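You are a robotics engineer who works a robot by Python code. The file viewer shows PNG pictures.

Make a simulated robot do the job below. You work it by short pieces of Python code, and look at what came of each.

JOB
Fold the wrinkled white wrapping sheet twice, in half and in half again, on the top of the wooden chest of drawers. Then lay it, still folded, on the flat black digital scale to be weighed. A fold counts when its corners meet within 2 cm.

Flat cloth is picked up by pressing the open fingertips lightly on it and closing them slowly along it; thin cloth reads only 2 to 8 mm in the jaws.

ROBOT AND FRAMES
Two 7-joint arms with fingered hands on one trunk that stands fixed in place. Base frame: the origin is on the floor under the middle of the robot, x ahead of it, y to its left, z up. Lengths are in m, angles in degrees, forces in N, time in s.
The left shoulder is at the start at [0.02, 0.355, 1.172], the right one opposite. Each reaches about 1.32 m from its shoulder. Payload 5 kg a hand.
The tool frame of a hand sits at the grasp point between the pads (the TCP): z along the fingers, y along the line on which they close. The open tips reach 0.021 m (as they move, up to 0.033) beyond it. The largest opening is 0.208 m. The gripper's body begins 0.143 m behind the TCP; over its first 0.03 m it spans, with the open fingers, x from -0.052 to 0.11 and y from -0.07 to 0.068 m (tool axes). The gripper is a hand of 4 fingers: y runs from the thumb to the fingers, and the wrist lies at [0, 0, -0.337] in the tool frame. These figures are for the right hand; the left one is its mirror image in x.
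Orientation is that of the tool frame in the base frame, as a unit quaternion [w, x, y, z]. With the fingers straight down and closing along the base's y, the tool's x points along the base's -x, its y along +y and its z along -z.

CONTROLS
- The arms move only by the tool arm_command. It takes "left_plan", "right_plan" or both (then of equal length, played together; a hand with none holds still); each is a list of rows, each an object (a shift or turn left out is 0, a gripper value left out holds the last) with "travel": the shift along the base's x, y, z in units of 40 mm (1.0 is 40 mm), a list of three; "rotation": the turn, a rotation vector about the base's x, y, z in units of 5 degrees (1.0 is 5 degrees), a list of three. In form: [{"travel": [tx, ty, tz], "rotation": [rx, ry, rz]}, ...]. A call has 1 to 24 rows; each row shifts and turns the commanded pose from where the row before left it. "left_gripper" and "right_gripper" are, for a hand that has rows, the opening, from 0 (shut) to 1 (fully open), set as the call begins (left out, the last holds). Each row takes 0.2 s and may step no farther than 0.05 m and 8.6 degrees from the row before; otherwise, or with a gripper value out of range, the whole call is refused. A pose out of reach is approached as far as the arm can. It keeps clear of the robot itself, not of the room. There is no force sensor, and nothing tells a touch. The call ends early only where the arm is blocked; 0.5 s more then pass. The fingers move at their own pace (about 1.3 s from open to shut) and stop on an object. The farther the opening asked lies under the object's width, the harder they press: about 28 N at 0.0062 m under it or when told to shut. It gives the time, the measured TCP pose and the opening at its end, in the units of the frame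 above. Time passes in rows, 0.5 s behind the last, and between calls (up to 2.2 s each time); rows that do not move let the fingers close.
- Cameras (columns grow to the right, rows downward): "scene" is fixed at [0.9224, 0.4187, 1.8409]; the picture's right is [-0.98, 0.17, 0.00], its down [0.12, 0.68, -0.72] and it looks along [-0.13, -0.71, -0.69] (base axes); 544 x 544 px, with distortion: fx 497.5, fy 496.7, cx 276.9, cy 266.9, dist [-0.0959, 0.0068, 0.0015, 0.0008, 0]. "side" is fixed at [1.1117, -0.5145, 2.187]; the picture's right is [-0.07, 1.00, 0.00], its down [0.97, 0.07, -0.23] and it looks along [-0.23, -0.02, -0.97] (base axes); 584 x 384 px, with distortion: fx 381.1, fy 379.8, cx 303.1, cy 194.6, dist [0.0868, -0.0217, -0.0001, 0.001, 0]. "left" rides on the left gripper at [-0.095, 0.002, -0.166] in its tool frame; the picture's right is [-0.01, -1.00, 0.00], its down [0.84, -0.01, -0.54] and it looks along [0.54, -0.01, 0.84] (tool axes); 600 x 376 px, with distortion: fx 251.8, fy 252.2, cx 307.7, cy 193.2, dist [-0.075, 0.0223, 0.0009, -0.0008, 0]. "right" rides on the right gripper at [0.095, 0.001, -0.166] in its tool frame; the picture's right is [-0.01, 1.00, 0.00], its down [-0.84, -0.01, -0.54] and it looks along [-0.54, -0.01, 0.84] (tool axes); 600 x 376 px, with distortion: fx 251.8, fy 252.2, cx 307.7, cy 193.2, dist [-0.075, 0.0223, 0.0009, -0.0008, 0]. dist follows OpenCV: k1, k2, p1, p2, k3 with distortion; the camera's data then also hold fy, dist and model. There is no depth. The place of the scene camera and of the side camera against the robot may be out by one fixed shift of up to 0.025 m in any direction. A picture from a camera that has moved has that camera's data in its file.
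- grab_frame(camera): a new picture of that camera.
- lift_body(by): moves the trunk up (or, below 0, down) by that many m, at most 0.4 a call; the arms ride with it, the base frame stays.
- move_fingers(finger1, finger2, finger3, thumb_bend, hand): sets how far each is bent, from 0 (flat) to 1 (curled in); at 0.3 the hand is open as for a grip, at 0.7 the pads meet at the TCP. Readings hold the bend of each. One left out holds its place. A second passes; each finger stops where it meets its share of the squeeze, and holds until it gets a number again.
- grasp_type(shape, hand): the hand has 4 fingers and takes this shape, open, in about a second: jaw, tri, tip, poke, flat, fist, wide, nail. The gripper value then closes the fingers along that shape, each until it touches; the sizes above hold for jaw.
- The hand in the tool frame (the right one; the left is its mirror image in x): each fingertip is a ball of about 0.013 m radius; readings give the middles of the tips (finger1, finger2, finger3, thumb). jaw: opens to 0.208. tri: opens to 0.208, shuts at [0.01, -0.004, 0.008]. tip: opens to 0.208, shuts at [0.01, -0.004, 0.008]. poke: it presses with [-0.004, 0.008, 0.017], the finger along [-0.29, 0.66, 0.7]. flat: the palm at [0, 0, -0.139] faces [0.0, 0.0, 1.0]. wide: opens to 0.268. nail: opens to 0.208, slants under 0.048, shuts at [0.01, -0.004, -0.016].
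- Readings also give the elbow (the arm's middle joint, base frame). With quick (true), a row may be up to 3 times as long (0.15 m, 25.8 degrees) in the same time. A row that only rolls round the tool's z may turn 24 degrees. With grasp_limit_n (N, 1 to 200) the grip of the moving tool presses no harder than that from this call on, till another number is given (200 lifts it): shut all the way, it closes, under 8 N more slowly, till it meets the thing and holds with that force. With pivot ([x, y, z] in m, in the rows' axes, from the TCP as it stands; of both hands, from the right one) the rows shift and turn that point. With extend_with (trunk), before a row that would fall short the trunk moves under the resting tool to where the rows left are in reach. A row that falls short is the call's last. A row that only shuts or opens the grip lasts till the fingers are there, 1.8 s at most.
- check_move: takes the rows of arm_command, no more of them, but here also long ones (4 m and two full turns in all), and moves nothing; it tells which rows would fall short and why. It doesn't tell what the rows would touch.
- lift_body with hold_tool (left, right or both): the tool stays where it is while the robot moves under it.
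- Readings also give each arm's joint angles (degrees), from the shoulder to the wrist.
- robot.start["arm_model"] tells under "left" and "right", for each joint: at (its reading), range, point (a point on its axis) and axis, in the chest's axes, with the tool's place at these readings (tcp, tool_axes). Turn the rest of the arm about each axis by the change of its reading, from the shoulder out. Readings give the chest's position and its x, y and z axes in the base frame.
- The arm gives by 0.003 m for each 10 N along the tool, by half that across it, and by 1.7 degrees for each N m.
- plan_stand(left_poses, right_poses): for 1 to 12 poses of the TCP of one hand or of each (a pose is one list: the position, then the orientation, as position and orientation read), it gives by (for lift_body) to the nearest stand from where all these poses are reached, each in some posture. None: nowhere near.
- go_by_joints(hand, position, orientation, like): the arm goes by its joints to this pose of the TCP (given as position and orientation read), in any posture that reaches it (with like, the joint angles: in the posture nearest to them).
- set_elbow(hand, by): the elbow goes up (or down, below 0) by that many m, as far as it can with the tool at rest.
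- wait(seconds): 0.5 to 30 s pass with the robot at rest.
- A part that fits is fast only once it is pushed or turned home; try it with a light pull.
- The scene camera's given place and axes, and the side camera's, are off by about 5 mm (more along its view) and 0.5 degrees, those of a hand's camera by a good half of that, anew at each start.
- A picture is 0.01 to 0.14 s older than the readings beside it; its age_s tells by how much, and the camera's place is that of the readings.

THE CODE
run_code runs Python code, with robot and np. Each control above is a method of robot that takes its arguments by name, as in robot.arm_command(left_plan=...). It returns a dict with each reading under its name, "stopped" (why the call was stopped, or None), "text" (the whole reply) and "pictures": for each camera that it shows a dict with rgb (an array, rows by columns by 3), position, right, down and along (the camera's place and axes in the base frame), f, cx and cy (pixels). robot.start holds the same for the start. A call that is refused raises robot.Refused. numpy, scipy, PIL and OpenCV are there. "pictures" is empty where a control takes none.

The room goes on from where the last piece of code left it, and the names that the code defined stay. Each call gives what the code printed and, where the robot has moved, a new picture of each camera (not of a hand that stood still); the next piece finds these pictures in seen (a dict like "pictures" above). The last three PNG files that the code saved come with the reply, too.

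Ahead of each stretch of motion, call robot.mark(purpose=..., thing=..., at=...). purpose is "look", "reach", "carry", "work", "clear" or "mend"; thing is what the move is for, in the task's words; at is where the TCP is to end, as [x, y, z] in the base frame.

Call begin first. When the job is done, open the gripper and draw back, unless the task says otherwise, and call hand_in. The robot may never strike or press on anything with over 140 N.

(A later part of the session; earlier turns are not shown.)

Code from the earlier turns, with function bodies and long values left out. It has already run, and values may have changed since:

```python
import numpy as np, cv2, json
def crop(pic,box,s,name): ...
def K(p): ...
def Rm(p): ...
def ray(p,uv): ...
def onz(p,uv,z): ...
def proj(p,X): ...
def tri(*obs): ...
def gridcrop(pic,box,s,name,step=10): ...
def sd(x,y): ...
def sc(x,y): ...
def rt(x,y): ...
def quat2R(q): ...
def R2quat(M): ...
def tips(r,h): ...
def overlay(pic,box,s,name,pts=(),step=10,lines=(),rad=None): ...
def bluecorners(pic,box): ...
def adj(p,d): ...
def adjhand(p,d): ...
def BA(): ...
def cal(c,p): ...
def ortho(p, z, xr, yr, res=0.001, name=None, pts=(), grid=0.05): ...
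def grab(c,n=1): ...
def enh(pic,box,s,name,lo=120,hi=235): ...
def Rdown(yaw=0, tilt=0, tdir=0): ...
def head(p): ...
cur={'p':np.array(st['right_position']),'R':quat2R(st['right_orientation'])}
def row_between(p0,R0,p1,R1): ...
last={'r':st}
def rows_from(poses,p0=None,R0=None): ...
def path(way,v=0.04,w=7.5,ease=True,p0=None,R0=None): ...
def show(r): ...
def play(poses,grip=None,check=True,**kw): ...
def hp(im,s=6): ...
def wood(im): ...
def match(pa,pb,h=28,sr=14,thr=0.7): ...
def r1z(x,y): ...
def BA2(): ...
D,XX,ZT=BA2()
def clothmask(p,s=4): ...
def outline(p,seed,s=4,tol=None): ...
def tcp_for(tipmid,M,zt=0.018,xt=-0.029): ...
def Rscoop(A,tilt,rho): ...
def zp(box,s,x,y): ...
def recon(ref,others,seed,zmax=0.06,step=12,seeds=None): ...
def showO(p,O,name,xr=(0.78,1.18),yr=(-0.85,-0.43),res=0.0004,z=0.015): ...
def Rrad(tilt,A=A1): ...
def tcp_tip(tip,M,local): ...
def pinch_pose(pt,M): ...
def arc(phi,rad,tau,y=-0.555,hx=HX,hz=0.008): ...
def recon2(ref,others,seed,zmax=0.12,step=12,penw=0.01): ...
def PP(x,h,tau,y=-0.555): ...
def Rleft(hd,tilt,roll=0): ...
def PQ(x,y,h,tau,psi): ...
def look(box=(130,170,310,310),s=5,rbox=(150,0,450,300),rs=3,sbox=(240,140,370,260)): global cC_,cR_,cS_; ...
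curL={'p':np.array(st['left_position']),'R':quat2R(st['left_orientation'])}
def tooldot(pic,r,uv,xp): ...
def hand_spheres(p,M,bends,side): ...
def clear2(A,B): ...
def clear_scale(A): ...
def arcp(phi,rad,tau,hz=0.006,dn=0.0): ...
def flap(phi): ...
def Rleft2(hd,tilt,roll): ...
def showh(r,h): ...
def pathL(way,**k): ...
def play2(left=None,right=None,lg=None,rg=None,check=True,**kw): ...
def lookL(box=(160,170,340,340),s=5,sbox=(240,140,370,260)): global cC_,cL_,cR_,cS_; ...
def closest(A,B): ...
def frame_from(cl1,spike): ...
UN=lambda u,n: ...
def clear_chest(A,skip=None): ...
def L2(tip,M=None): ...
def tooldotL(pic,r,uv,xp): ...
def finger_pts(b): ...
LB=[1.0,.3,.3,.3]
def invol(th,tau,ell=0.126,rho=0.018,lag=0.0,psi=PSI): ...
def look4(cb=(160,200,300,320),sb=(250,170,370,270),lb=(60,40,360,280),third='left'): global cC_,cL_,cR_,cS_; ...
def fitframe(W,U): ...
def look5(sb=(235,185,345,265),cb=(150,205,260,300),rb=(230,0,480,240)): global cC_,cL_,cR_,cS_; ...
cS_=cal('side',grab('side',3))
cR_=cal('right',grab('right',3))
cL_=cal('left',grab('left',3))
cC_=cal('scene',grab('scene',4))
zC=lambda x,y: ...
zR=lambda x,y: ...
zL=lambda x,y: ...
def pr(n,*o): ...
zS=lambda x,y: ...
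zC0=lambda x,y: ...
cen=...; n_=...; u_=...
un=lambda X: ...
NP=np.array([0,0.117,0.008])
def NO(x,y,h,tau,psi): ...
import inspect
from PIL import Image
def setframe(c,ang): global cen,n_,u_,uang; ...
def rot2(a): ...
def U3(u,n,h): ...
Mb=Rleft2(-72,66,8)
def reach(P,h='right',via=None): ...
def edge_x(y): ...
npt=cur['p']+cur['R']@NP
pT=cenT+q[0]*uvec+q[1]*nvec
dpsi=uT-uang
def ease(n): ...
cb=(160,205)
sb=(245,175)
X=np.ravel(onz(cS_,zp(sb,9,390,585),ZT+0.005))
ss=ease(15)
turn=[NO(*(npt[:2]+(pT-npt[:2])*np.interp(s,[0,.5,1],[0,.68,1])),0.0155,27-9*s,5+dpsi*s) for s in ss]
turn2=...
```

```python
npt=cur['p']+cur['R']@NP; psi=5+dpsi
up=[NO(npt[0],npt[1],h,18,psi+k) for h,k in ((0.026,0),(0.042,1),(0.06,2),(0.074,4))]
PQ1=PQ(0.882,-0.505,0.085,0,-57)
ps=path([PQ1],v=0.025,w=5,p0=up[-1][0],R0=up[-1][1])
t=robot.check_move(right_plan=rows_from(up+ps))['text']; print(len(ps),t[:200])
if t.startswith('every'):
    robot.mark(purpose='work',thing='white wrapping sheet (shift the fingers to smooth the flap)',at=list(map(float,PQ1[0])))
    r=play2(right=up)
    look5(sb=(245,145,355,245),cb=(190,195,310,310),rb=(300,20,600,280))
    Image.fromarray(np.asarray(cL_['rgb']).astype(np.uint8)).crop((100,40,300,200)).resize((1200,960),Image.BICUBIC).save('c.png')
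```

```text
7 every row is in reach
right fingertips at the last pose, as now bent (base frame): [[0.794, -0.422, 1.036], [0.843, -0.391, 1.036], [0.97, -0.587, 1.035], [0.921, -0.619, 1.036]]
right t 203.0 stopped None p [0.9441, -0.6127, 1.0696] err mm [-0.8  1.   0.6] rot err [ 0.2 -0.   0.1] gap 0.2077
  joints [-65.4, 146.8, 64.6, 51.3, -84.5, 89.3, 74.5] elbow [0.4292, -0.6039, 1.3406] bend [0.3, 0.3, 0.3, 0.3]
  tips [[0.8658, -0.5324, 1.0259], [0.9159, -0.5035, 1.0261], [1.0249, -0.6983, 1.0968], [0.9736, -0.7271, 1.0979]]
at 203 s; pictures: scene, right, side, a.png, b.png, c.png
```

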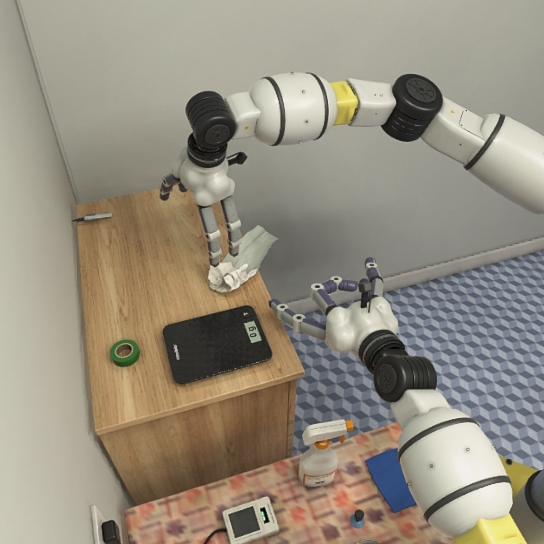

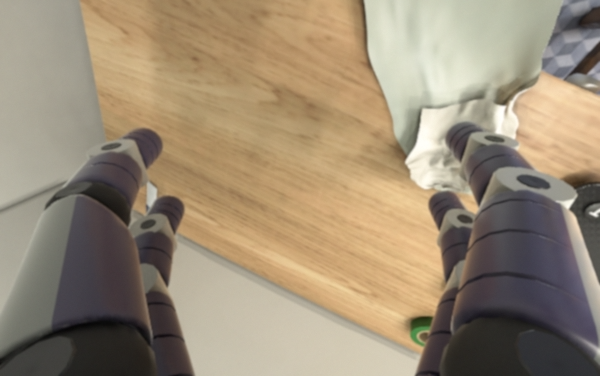

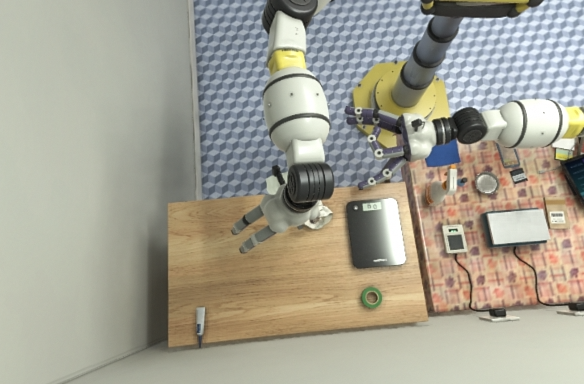

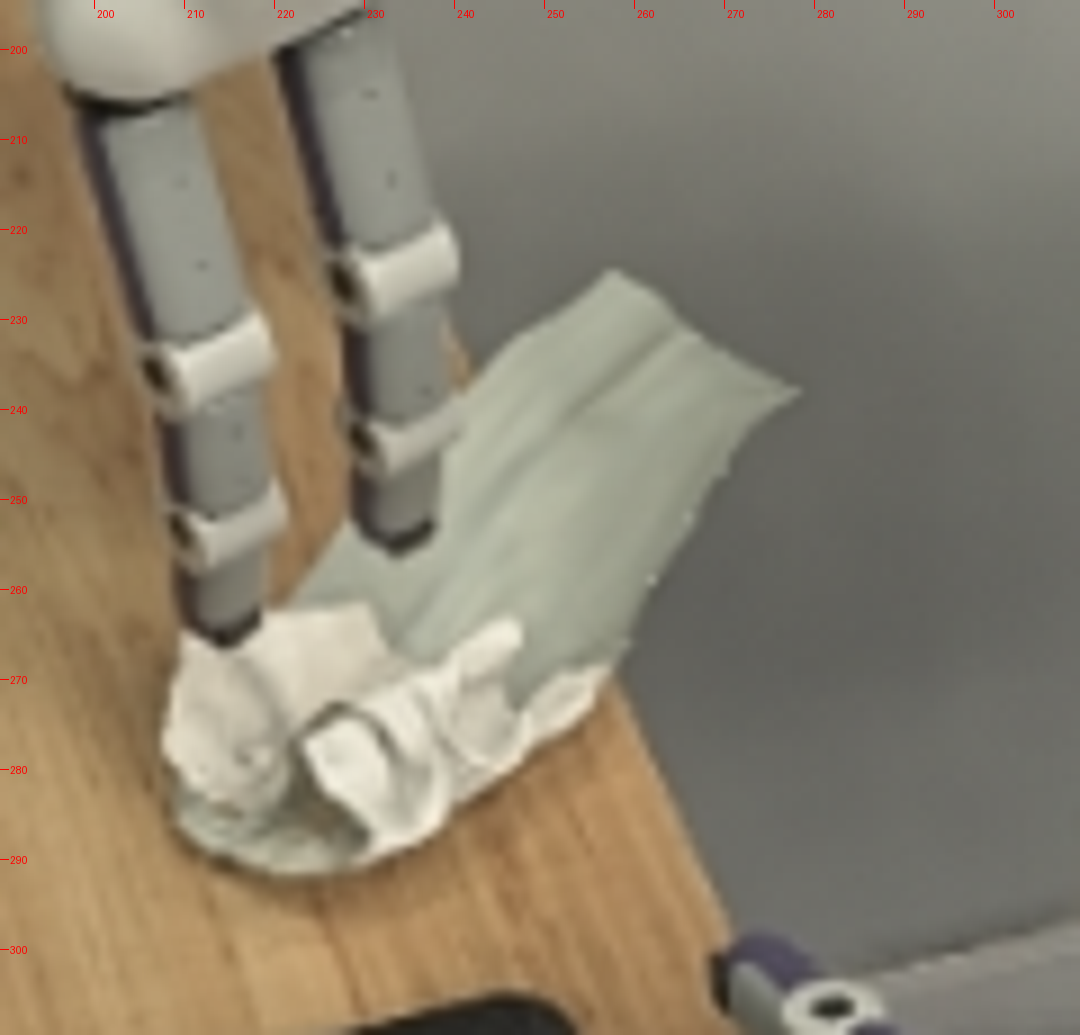

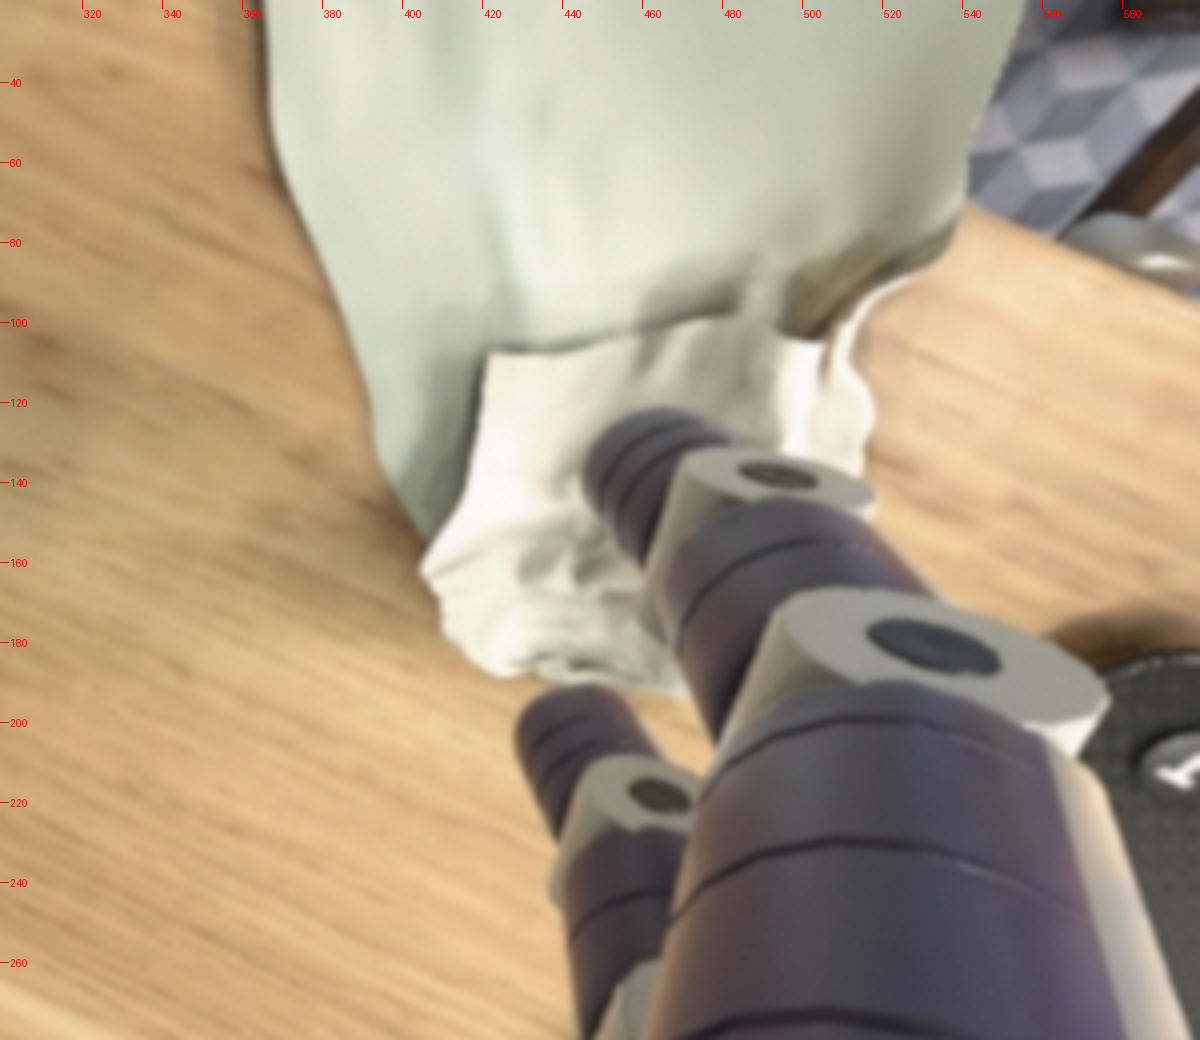

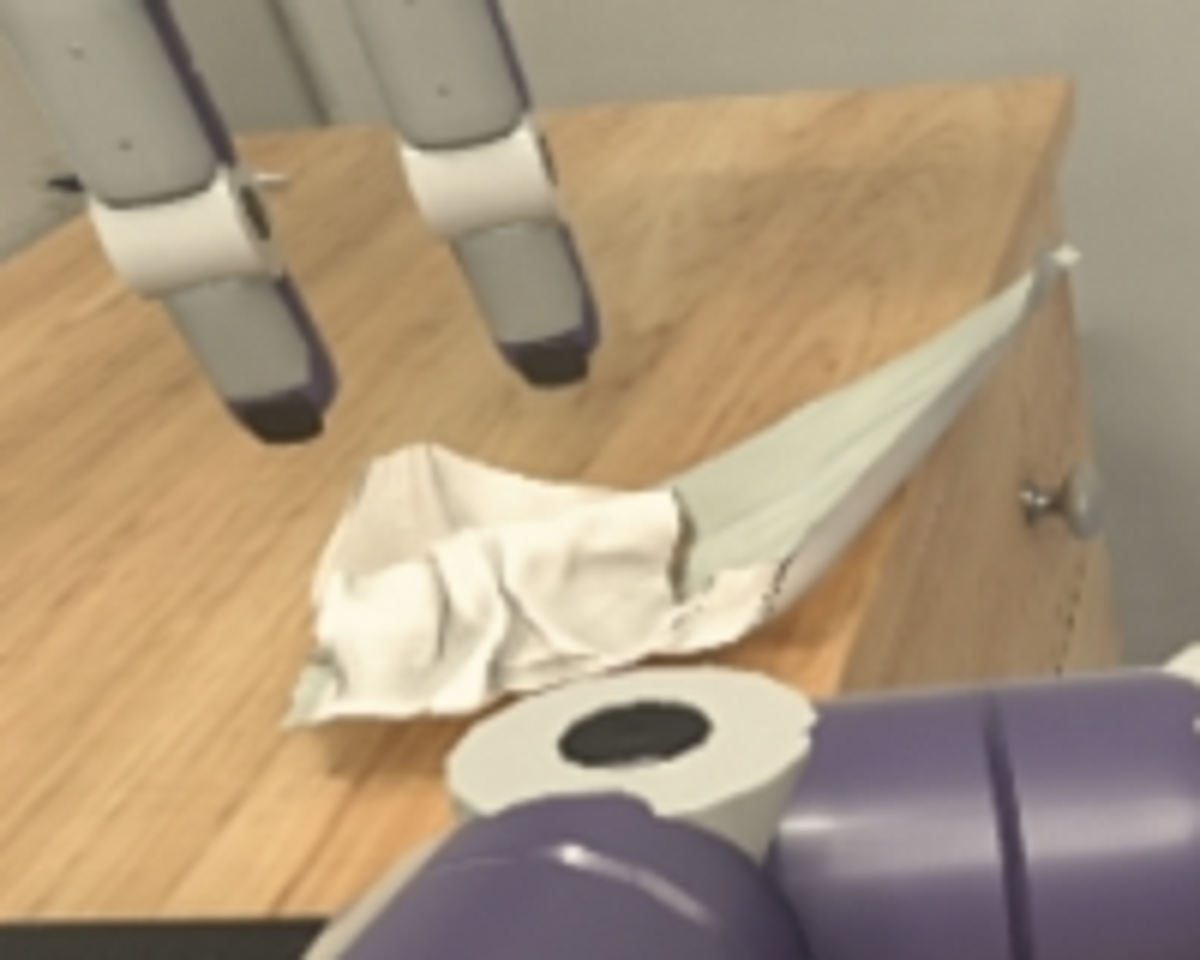

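```python
cb=(190,195); rb=(300,20); lb=(100,40)
F={}
F['cl2']=pr('flap right corner',(cC_,zp(cb,9,366,605)),(cR_,zp(rb,4,488,352)))
F['cl3']=pr('cl3',(cR_,zp(rb,4,420,570)),(cL_,zp(lb,6,428,445)))
F['K1a']=pr('K1a',(cR_,zp(rb,4,443,632)),(cL_,zp(lb,6,372,460)),(cC_,zp(cb,9,183,635)))
F['K1b']=pr('K1b',(cR_,zp(rb,4,485,675)),(cL_,zp(lb,6,315,580)),(cC_,zp(cb,9,163,745)))
F['kink']=pr('kink',(cC_,zp(cb,9,515,622)),(cR_,zp(rb,4,815,343)),(cL_,zp(lb,6,675,488)))
F['humpL']=pr('hump left',(cC_,zp(cb,9,303,745)),(cL_,zp(lb,6,332,575)))
F['creaseL']=pr('crease left',(cC_,zp(cb,9,372,850)),(cL_,zp(lb,6,340,712)))
F['creaseR']=pr('crease right',(cC_,zp(cb,9,606,668)),(cL_,zp(lb,6,785,562)),(cR_,zp(rb,4,935,258)))
F['spike']=pr('spike',(cC_,zp(cb,9,802,391)),(cL_,zp(lb,6,1082,256)))
F['cl1']=pr('cl1',(cC_,zp(cb,9,612,269)),(cL_,zp(lb,6,1035,268)))
F['C']=np.ravel(onz(cR_,zp(rb,4,376,450),ZT+0.003)); F['B']=np.ravel(onz(cR_,zp(rb,4,272,160),ZT+0.003))
F['elbow']=np.ravel(onz(cC_,zp(cb,9,180,830),ZT+0.004))
print(F['C'],F['B'],F['elbow'])
overlay(cS_,(255,150,345,240),10,'c.png',[F[k] for k in F],10)
overlay(cC_,(200,250,265,300),16,'a.png',[F[k] for k in F],5)
overlay(cR_,(380,80,550,200),7,'b.png',[F[k] for k in F],10); print(list(enumerate(F)))
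```

```text
flap right corner [ 0.874 -0.559  0.964] h 13 [[-0.1, -0.0], [0.2, -0.1]]
cl3 [ 0.92  -0.542  0.987] h 36 [[-0.1, 1.2], [0.8, 0.1]]
K1a [ 0.928 -0.529  0.99 ] h 38 [[0.3, 0.0], [0.1, 0.2], [-0.1, -0.2]]
K1b [ 0.938 -0.505  0.97 ] h 19 [[1.0, -0.4], [0.3, -0.3], [-0.5, 0.1]]
kink [ 0.835 -0.516  0.992] h 41 [[-0.2, -0.1], [0.5, 0.2], [0.3, 0.3]]
hump left [ 0.898 -0.474  0.993] h 42 [[-0.0, 0.2], [0.1, -0.4]]
crease left [ 0.883 -0.445  0.979] h 28 [[-0.0, 0.3], [0.1, -0.5]]
crease right [ 0.81  -0.507  0.979] h 27 [[-0.1, -0.2], [-1.7, 0.6], [1.5, -3.2]]
spike [ 0.745 -0.558  1.029] h 78 [[0.1, -0.1], [-0.2, 0.3]]
cl1 [ 0.789 -0.661  0.991] h 40 [[-1.1, 2.0], [2.0, -3.0]]
[ 0.91048308 -0.56371489  0.95422162] [ 0.86750005 -0.62642354  0.95422162] [ 0.93441998 -0.48546014  0.95522162]
[(0, 'cl2'), (1, 'cl3'), (2, 'K1a'), (3, 'K1b'), (4, 'kink'), (5, 'humpL'), (6, 'creaseL'), (7, 'creaseR'), (8, 'spike'), (9, 'cl1'), (10, 'C'), (11, 'B'), (12, 'elbow')]
at 203 s; pictures: c.png, a.png, b.png
```

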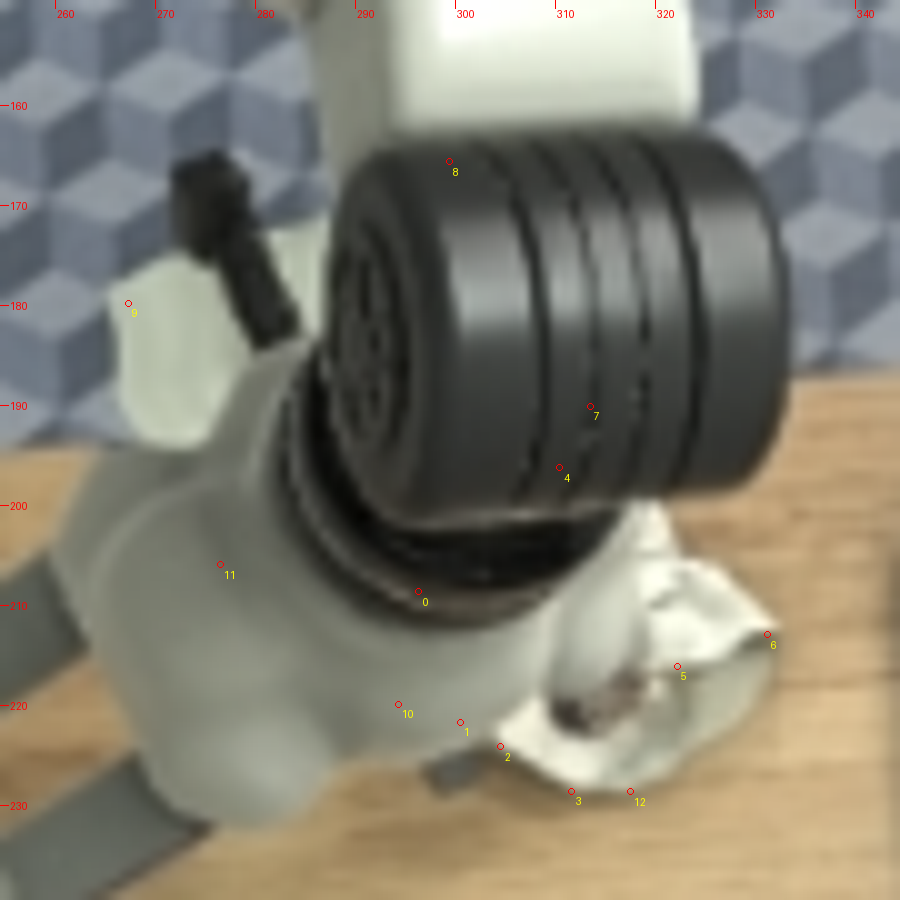

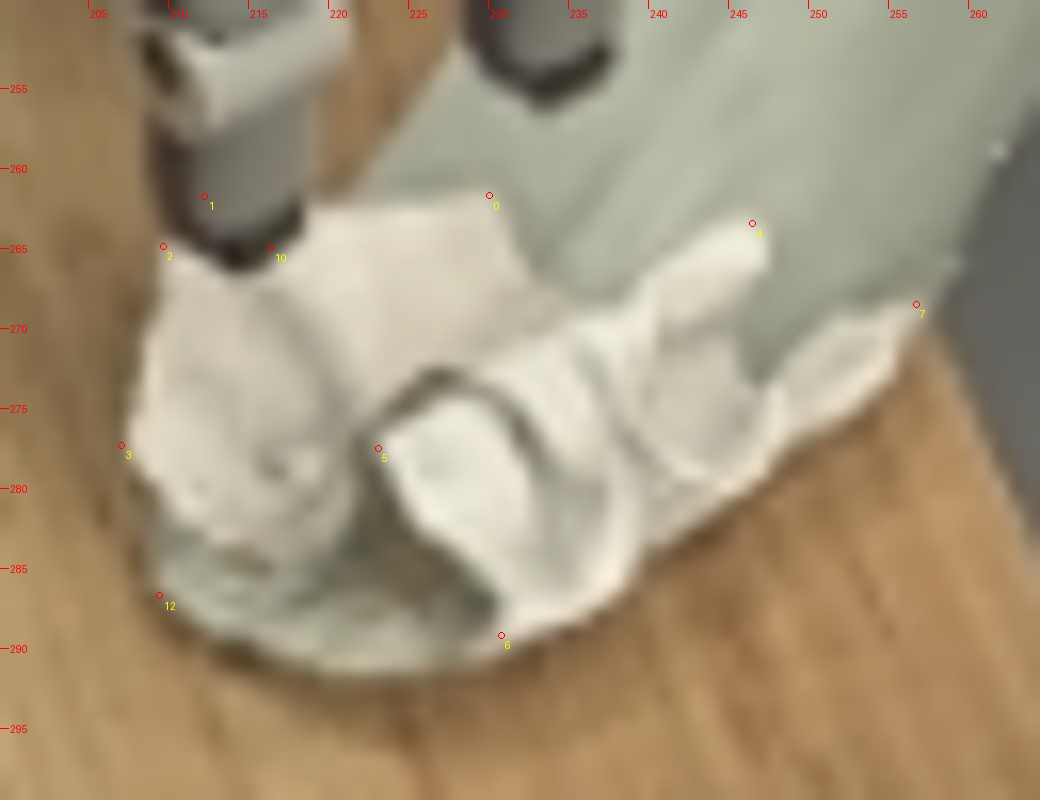

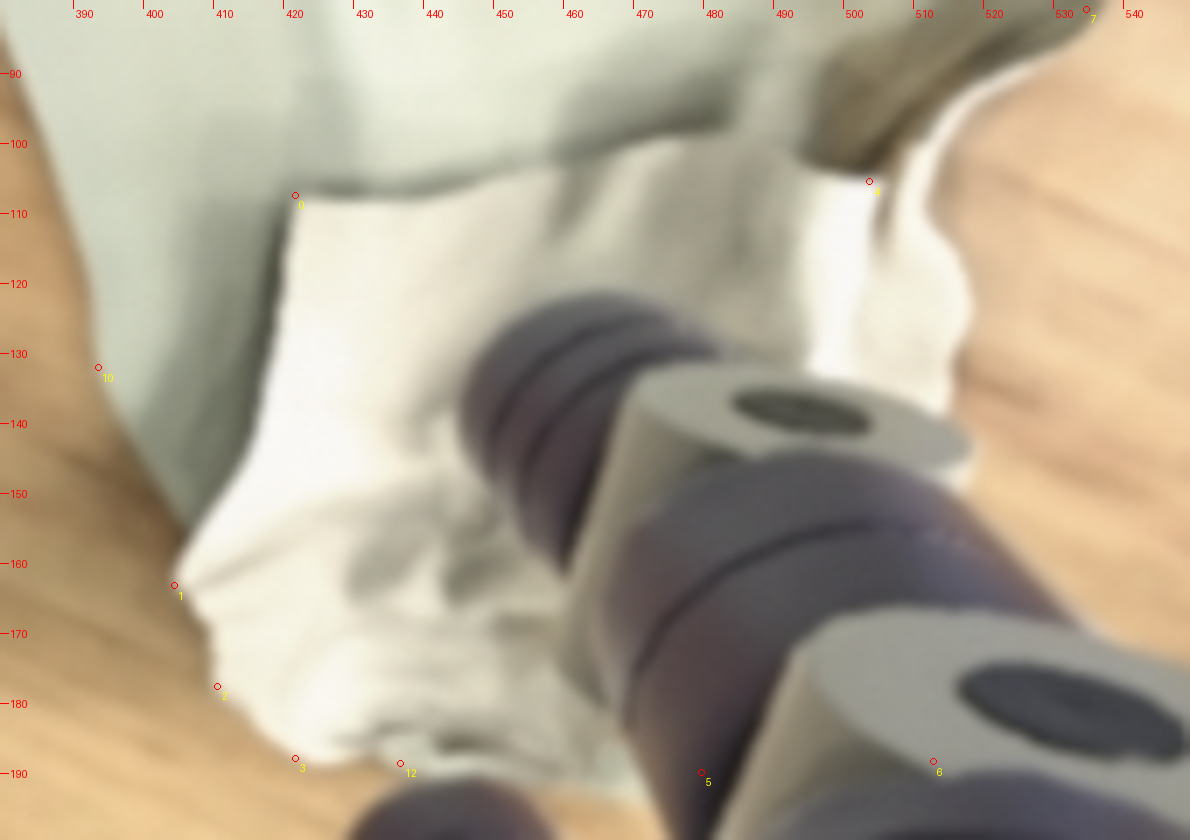

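```python
setframe([0,0],-54); setframe(F['C'][:2]-0.111*u_-0.056*n_,-54); print(cen)
for k,v in F.items(): print(k,un(v),round((v[2]-ZT)*1000))
print('edge pts',[un([edge_x(y),y]) for y in (-0.45,-0.5,-0.55,-0.6,-0.65)])
print('scale corner',un([0.84,-0.393]),un([0.95,-0.375]))
X=np.ravel(onz(cS_,zp((255,150),10,108,293),ZT+0.04)); print(X,un(X))
X=pr('cl1',(cC_,zp(cb,9,612,269)),(cS_,zp((255,150),10,108,293))); print(un(X))
X=pr('creaseL',(cC_,zp(cb,9,372,850)),(cS_,zp((255,150),10,778,630))); print(un(X))
X=pr('foot L',(cC_,zp((200,250),16,320,540)),(cR_,zp((380,80),7,600,760))); print(un(X))
for g in (0,0.01,0.02,0.04,0.06,0.08,0.1): print(g)
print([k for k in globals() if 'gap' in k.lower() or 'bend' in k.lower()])
```

```text
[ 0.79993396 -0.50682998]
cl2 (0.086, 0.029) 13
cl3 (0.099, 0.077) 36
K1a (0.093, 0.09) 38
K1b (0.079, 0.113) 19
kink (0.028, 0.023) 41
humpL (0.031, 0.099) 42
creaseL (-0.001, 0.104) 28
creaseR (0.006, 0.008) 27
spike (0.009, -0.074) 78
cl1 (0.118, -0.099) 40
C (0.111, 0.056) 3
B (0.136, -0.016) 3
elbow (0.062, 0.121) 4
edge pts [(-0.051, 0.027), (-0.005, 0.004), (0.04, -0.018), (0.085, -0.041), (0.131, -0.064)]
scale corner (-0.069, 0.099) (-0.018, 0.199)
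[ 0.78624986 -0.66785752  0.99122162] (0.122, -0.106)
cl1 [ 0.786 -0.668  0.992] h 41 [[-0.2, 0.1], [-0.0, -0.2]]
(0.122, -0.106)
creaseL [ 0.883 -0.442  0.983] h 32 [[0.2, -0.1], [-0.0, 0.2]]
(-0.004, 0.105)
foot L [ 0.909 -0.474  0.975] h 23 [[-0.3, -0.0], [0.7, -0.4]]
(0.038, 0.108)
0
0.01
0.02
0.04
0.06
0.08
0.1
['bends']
at 203 s; pictures: none, as the robot has not moved
```

```python
print(type(outline)); 
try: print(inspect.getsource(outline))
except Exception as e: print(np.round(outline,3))
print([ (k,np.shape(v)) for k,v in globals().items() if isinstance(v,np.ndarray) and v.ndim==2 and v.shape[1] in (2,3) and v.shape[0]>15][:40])
ortho(cC_,ZT+0.005,(0.80,0.98),(-0.64,-0.42),0.00025,'a.png',[UN(0.062,0.121),UN(0.076,0.11),UN(0.092,0.09),UN(0.111,0.056),UN(0.076,0.12),UN(0.1,0.09)],0.02)
ortho(cS_,ZT+0.005,(0.80,0.98),(-0.64,-0.42),0.00025,'b.png',[UN(0.062,0.121),UN(0.076,0.11),UN(0.092,0.09),UN(0.111,0.056),UN(0.076,0.12),UN(0.1,0.09)],0.02)
ortho(cR_,ZT+0.005,(0.80,0.98),(-0.64,-0.42),0.00025,'c.png',[UN(0.062,0.121),UN(0.076,0.11),UN(0.092,0.09),UN(0.111,0.056),UN(0.076,0.12),UN(0.1,0.09)],0.02)
```

```text
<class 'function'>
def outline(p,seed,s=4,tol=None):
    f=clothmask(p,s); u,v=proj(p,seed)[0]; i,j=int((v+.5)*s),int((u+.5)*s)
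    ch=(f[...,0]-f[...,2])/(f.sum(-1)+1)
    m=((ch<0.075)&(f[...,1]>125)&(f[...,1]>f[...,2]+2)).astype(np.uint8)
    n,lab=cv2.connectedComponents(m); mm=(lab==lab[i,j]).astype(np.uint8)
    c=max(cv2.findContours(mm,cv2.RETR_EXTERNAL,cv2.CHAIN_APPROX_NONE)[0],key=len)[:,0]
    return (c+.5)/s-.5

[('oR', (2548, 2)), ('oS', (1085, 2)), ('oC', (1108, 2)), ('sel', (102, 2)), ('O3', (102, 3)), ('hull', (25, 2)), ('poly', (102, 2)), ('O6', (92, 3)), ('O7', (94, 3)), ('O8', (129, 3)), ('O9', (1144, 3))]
at 203 s; pictures: a.png, b.png, c.png
```

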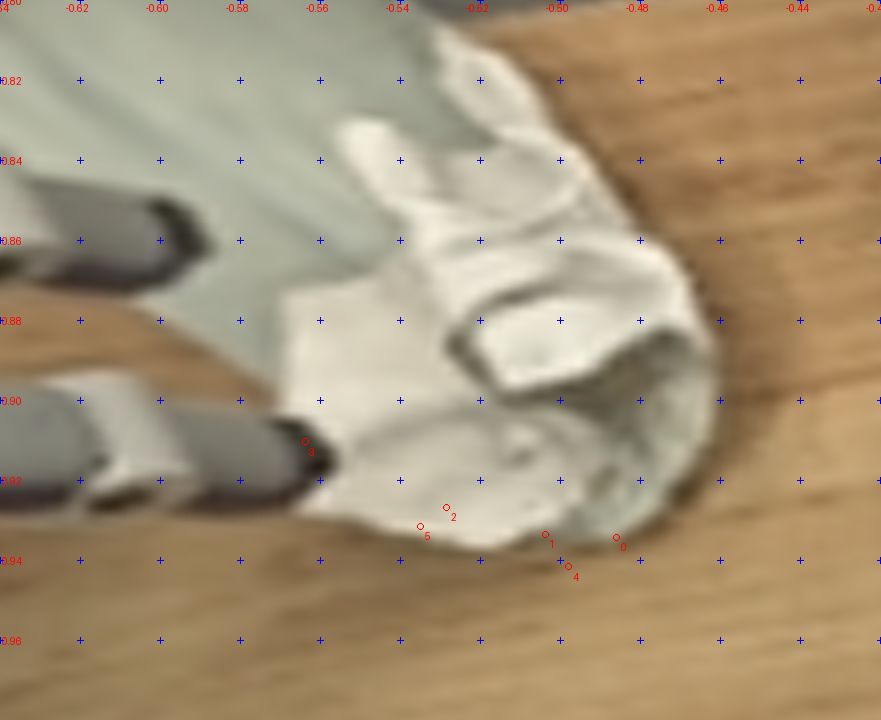

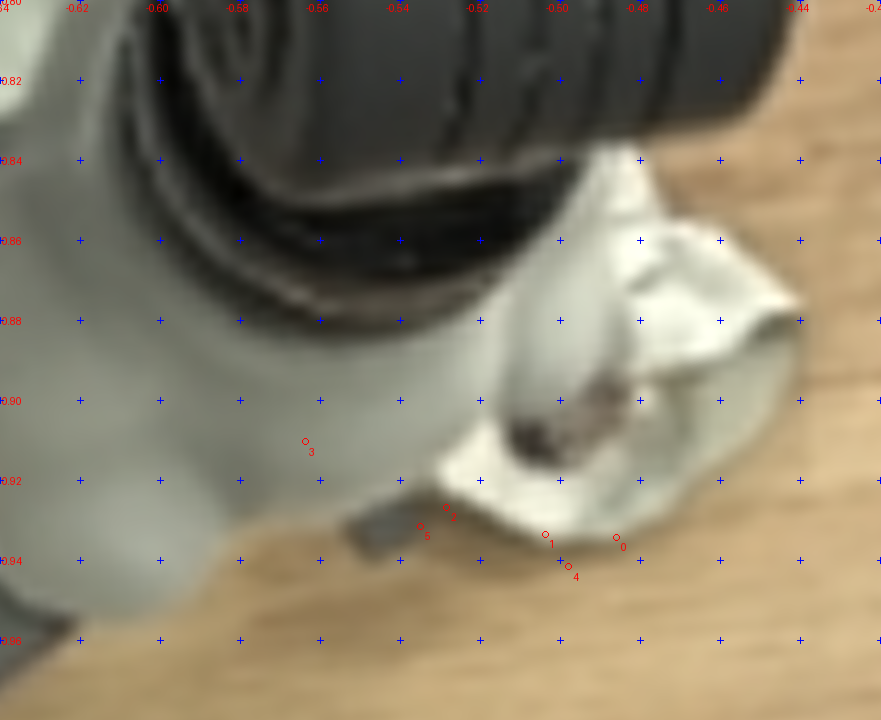

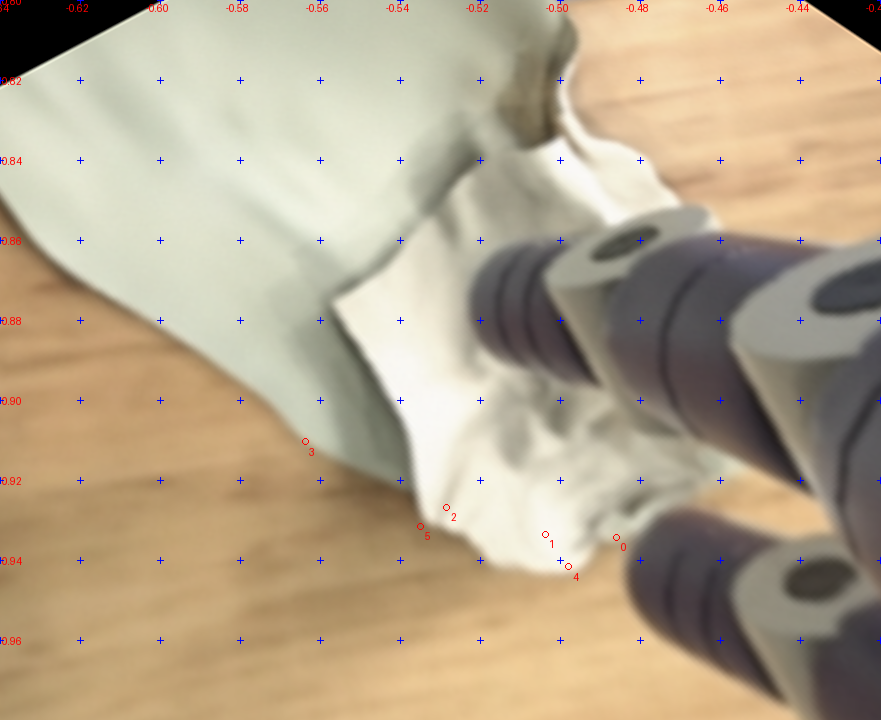

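```python
def PAIR(f1,f2,h,tau):
    a,b=UN(*f1),UN(*f2); m=(a+b)/2; d=b-a
    return NO(m[0],m[1],h,tau,np.degrees(np.arctan2(d[1],d[0]))-90)
A_=[PAIR((0.066,0.035),(0.072,0.092),0.068,18),PAIR((0.071,0.032),(0.079,0.090),0.056,18),PAIR((0.074,0.031),(0.083,0.089),0.044,18),
    PAIR((0.077,0.031),(0.087,0.088),0.032,18),PAIR((0.079,0.031),(0.090,0.088),0.021,18),PAIR((0.079,0.031),(0.091,0.088),0.0135,18)]
print(robot.check_move(right_plan=rows_from(A_))['text'][:300])
robot.mark(purpose='work',thing='white wrapping sheet (press the corners of the first fold together)',at=list(map(float,A_[-1][0])))
r=play2(right=A_)
print([(un(t),round(t[2]-ZT,4)) for t in tips(r,'right')[:2]])
look5(sb=(255,150,345,240),cb=(190,215,290,305),rb=(360,60,600,260))
overlay(cL_,(110,70,260,190),8,'c.png',(),10)
```

```text
every row is in reach
right fingertips at the last pose, as now bent (base frame): [[0.871, -0.552, 0.964], [0.924, -0.528, 0.964], [1.015, -0.732, 1.036], [0.962, -0.756, 1.037]]
right t 205.3 stopped None p [0.9443, -0.6389, 1.009] err mm [1.8 1.  0.5] rot err [ 0.1 -0.   0.1] gap 0.2077
  joints [-66.6, 146.1, 58.1, 52.2, -81.5, 84.6, 79.4] elbow [0.4343, -0.6168, 1.326] bend [0.3, 0.3, 0.3, 0.3]
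  tips [[0.8735, -0.552, 0.9653], [0.9259, -0.5277, 0.9654], [1.0172, -0.7313, 1.0362], [0.9634, -0.7555, 1.0374]]
[((0.08, 0.033), np.float64(0.0141)), ((0.091, 0.09), np.float64(0.0142))]
at 206 s; pictures: scene, right, side, a.png, b.png, c.png
```

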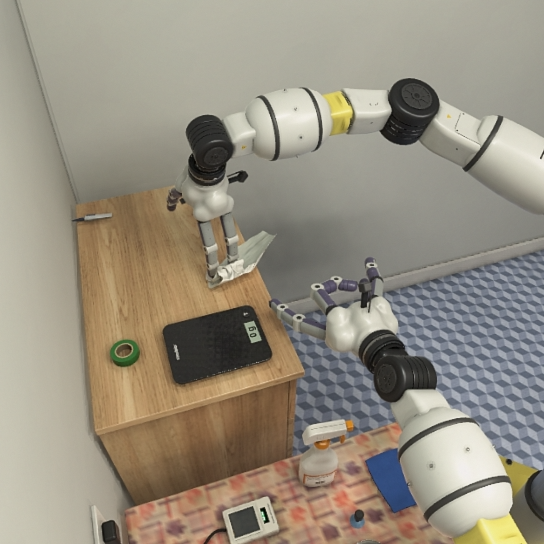

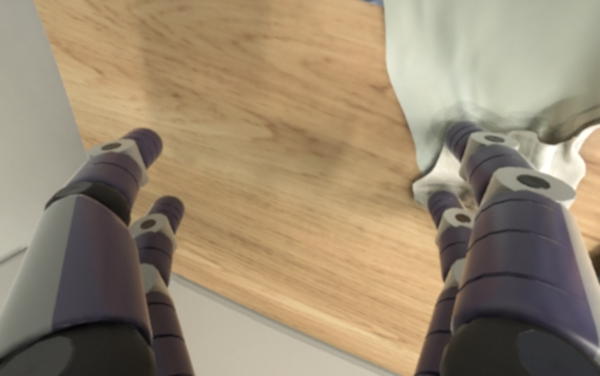

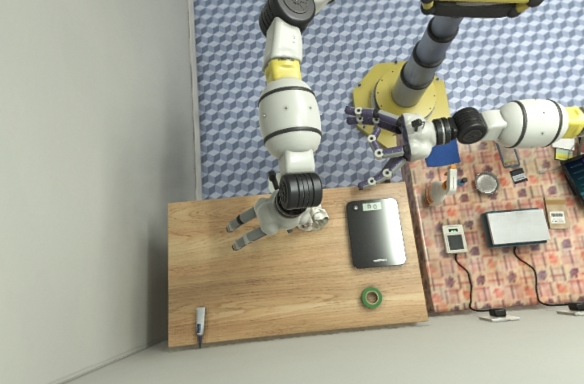

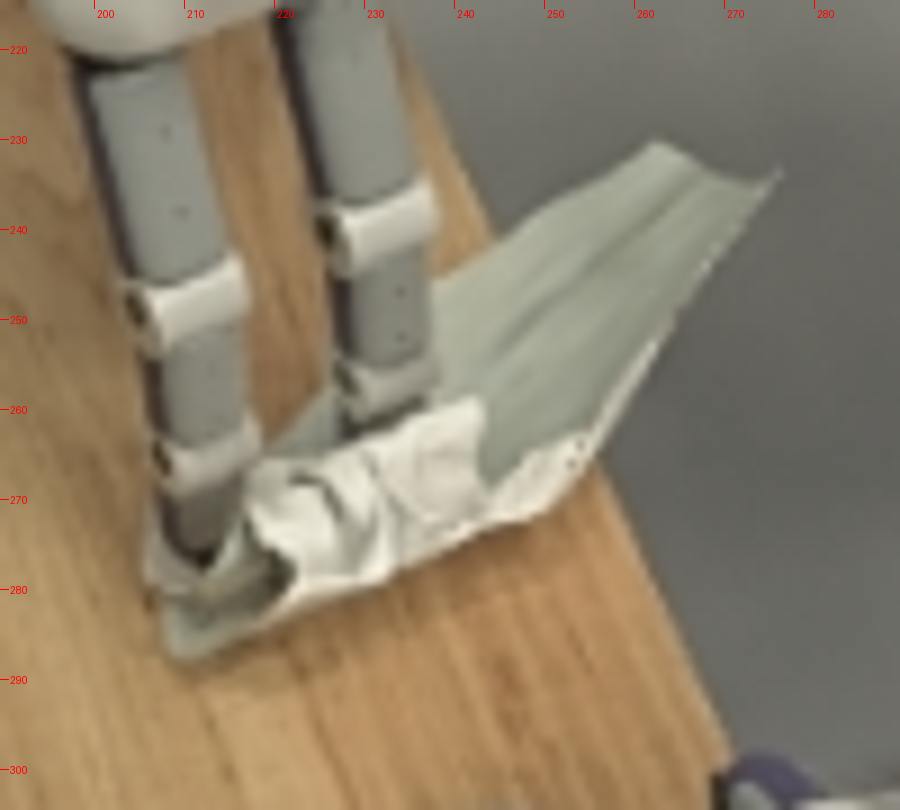

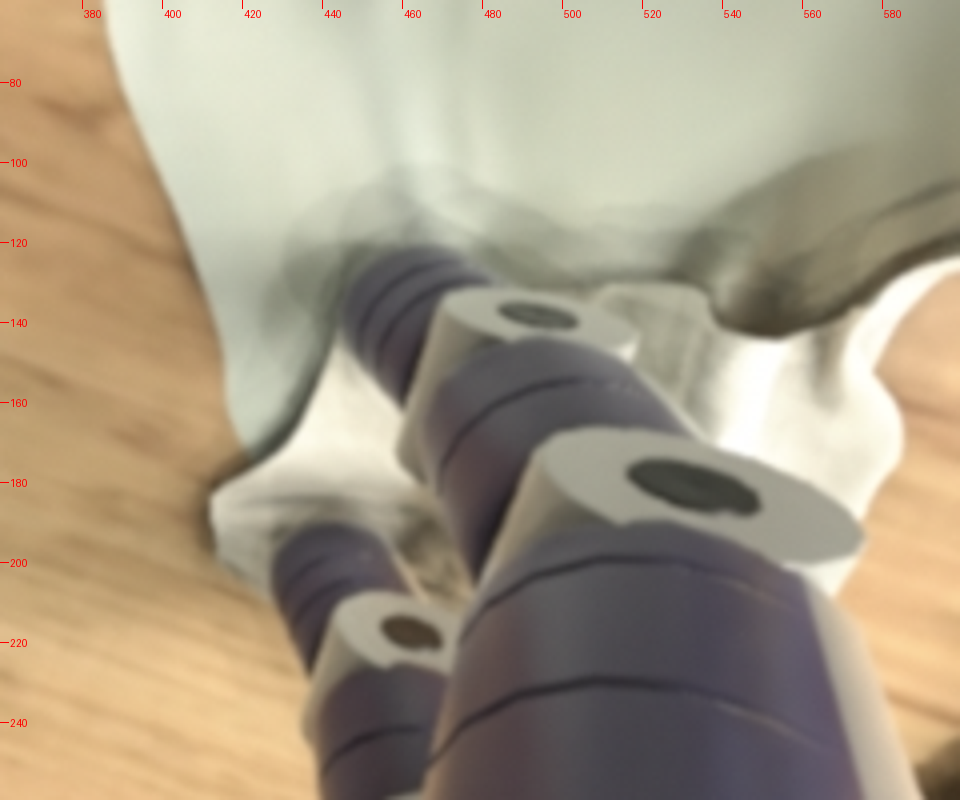

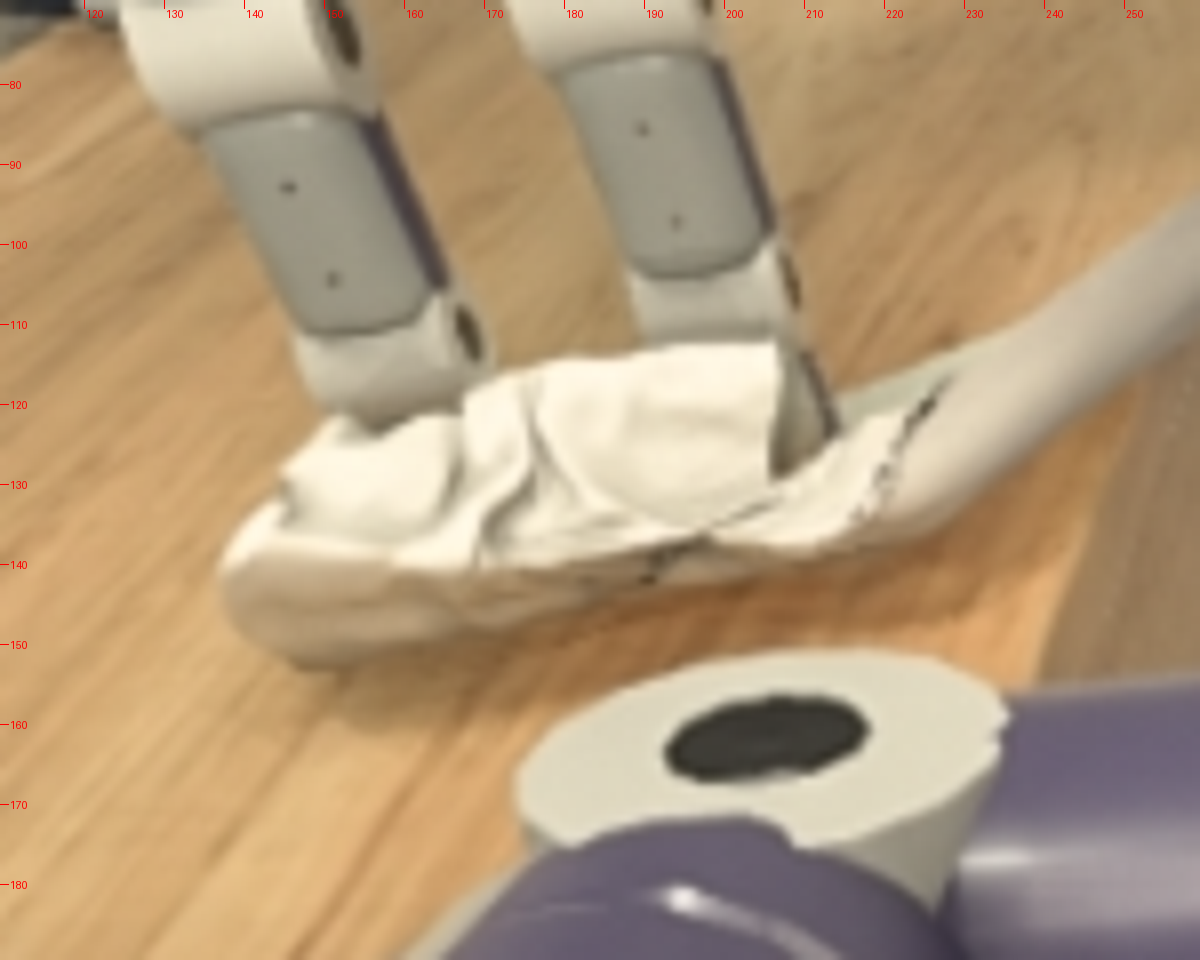

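```python
cb=(190,215); rb=(360,60); lb=(110,70)
overlay(cS_,(280,180,345,240),14,'c.png',(),10)
overlay(cC_,(200,250,265,295),16,'a.png',(),5)
F={}
F['kink']=pr('kink',(cC_,zp(cb,9,478,398)),(cL_,zp(lb,8,778,345)))
F['humpL']=pr('hump left',(cC_,zp(cb,9,245,505)),(cL_,zp(lb,8,282,472)))
F['creaseL']=pr('crease left',(cC_,zp(cb,9,292,595)),(cL_,zp(lb,8,262,530)))
F['creaseR']=pr('crease right',(cC_,zp(cb,9,585,435)),(cL_,zp(lb,8,915,405)))
F['C']=np.ravel(onz(cR_,zp(rb,4,228,405),ZT+0.003)); F['B']=np.ravel(onz(cR_,zp(rb,4,110,50),ZT+0.003))
for h in (0.003,0.012):
    print('cl3',un(np.ravel(onz(cR_,zp(rb,4,210,500),ZT+h))),'K1a',un(np.ravel(onz(cR_,zp(rb,4,218,555),ZT+h))),'K1b',un(np.ravel(onz(cR_,zp(rb,4,265,598),ZT+h))),'edge',un(np.ravel(onz(cR_,zp(rb,4,335,345),ZT+h))))
    print('scene: flap corner',un(np.ravel(onz(cC_,zp(cb,9,147,575),ZT+h))),'elbow',un(np.ravel(onz(cC_,zp(cb,9,175,657),ZT+h))),'lower edge',un(np.ravel(onz(cC_,zp(cb,9,163,615),ZT+h))))
for k,v in F.items(): print(k,un(v),round((v[2]-ZT)*1000))
```

```text
kink [ 0.844 -0.524  1.002] h 50 [[-0.1, 0.3], [0.2, -0.6]]
hump left [ 0.913 -0.482  1.004] h 52 [[-0.2, 2.2], [1.0, -4.1]]
crease left [ 0.902 -0.458  1.001] h 49 [[0.0, -0.5], [-0.2, 1.0]]
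crease right [ 0.815 -0.512  0.996] h 44 [[0.1, -0.3], [-0.2, 0.6]]
cl3 (0.115, 0.072) K1a (0.113, 0.086) K1b (0.103, 0.098) edge (0.091, 0.038)
scene: flap corner (0.092, 0.108) elbow (0.061, 0.124) lower edge (0.077, 0.115)
cl3 (0.115, 0.067) K1a (0.113, 0.08) K1b (0.104, 0.092) edge (0.092, 0.034)
scene: flap corner (0.085, 0.113) elbow (0.054, 0.129) lower edge (0.069, 0.12)
kink (0.039, 0.026) 50
humpL (0.047, 0.106) 52
creaseL (0.02, 0.111) 49
creaseR (0.013, 0.009) 44
C (0.111, 0.049) 3
B (0.129, -0.023) 3
at 206 s; pictures: c.png, a.png
```

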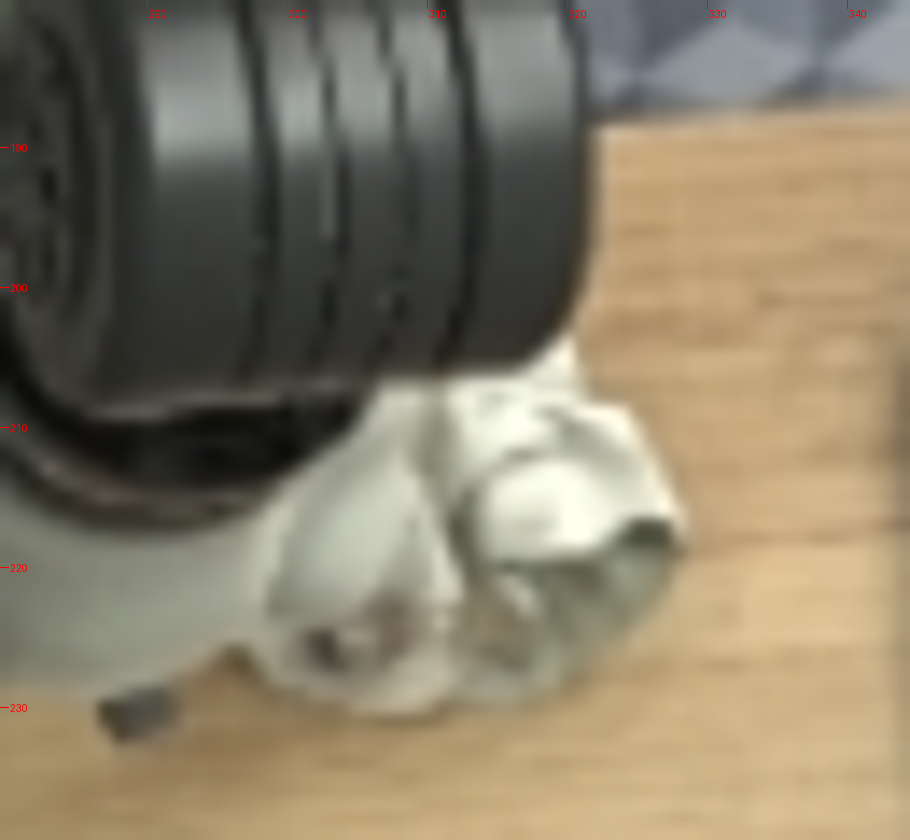

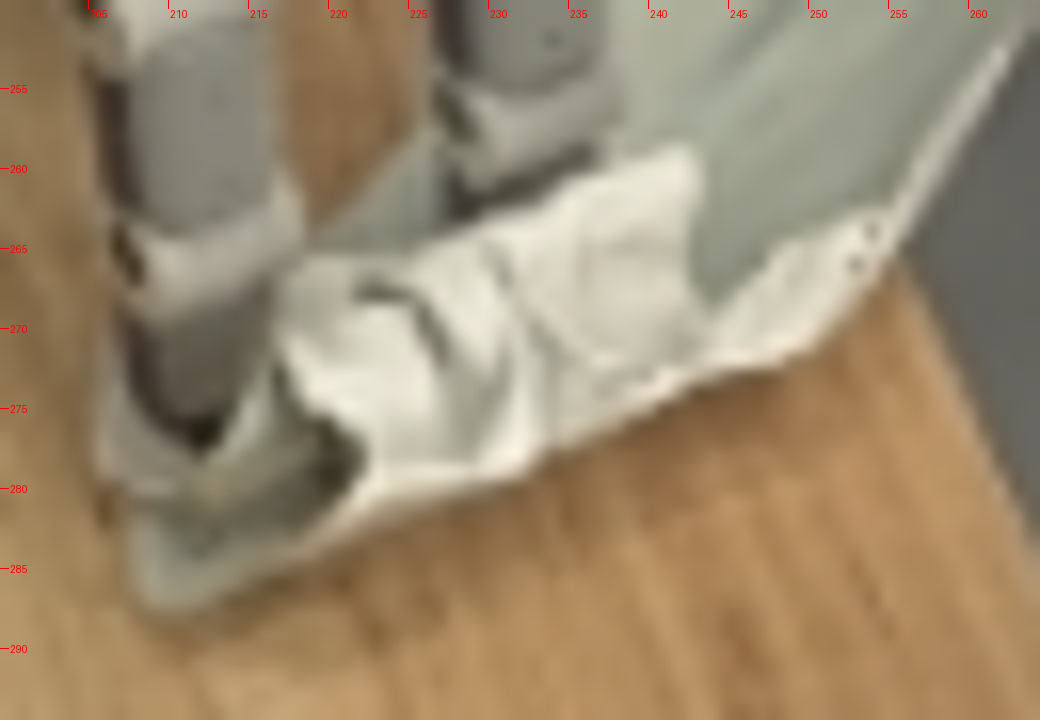

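```python
slide=[PAIR((0.079-0.005*s,0.031),(0.091-0.015*s,0.088+0.003*s),0.013,18) for s in (0.15,0.45,0.75,1.0)]
RS=hand_spheres(*slide[-1],[.3]*4,'right')
way=[L2(U3(-0.03,0.075,0.075),Mb),L2(U3(0.032,0.063,0.068),Mb)]
psL=pathL(way,v=0.03,w=5)
press=[L2(U3(*q),Mb) for q in [(0.031,0.063,0.058),(0.026,0.063,0.047),(0.020,0.063,0.036),(0.016,0.063,0.025),(0.013,0.063,0.0175),(0.012,0.063,0.0145)]]
allL=psL+press
print(len(psL),[round(clear2(hand_spheres(p,M,LB,'left'),RS),3) for p,M in allL],min(clear_scale(hand_spheres(p,M,LB,'left')) for p,M in allL))
print(robot.check_move(left_plan=rows_from(allL,curL['p'],curL['R']))['text'][:200])
robot.mark(purpose='work',thing='white wrapping sheet (line up the corners and iron the first fold)',at=list(map(float,allL[-1][0])))
r=play2(left=psL,right=slide)
print([(un(t),round(t[2]-ZT,4)) for t in tips(r,'right')[:2]])
look5(sb=(255,150,345,240),cb=(190,215,290,305),rb=(360,60,600,260))
overlay(cL_,(20,60,260,280),4,'c.png',(),10)
```

```text
7 [np.float64(0.156), np.float64(0.13), np.float64(0.104), np.float64(0.079), np.float64(0.053), np.float64(0.028), np.float64(0.017), np.float64(0.018), np.float64(0.022), np.float64(0.028), np.float64(0.034), np.float64(0.039), np.float64(0.041)] 0.015072592945494054
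every row is in reach
left fingertips at the last pose, as now bent (base frame): [[0.69, -0.475, 1.031], [0.859, -0.48, 0.966], [0.634, -0.539, 0.936], [0.626, -0.565, 0.988]]
left t 207.7 stopped None p [0.7557, -0.5302, 1.0356] err mm [0.7 0.4 1.8] rot err [ 0.2  0.  -0.2] gap 0.1033
  joints [91.8, -12.5, -92.4, 63.1, -94.9, 22.6, -89.6] elbow [0.5108, 0.2046, 1.1823] bend [1.0, 0.3, 0.3, 0.3]
  tips [[0.7016, -0.4905, 1.0865], [0.8702, -0.4953, 1.0214], [0.6457, -0.554, 0.9909], [0.6372, -0.5805, 1.043]]
right t 207.7 stopped None p [0.9542, -0.621, 1.008] err mm [-0.2  0.8  0. ] rot err [ 0.3 -0.1  0.1] gap 0.2078
  joints [-66.4, 145.7, 58.8, 53.9, -81.1, 81.8, 71.1] elbow [0.4279, -0.6159, 1.3282] bend [0.3, 0.3, 0.3, 0.3]
  tips [[0.8695, -0.5475, 0.9643], [0.9169, -0.5145, 0.9647], [1.0419, -0.6995, 1.0352], [0.9932, -0.7326, 1.0361]]
[((0.074, 0.032), np.float64(0.0131)), ((0.075, 0.09), np.float64(0.0135))]
at 208 s; pictures: scene, right, left, side, a.png, b.png, c.png
```

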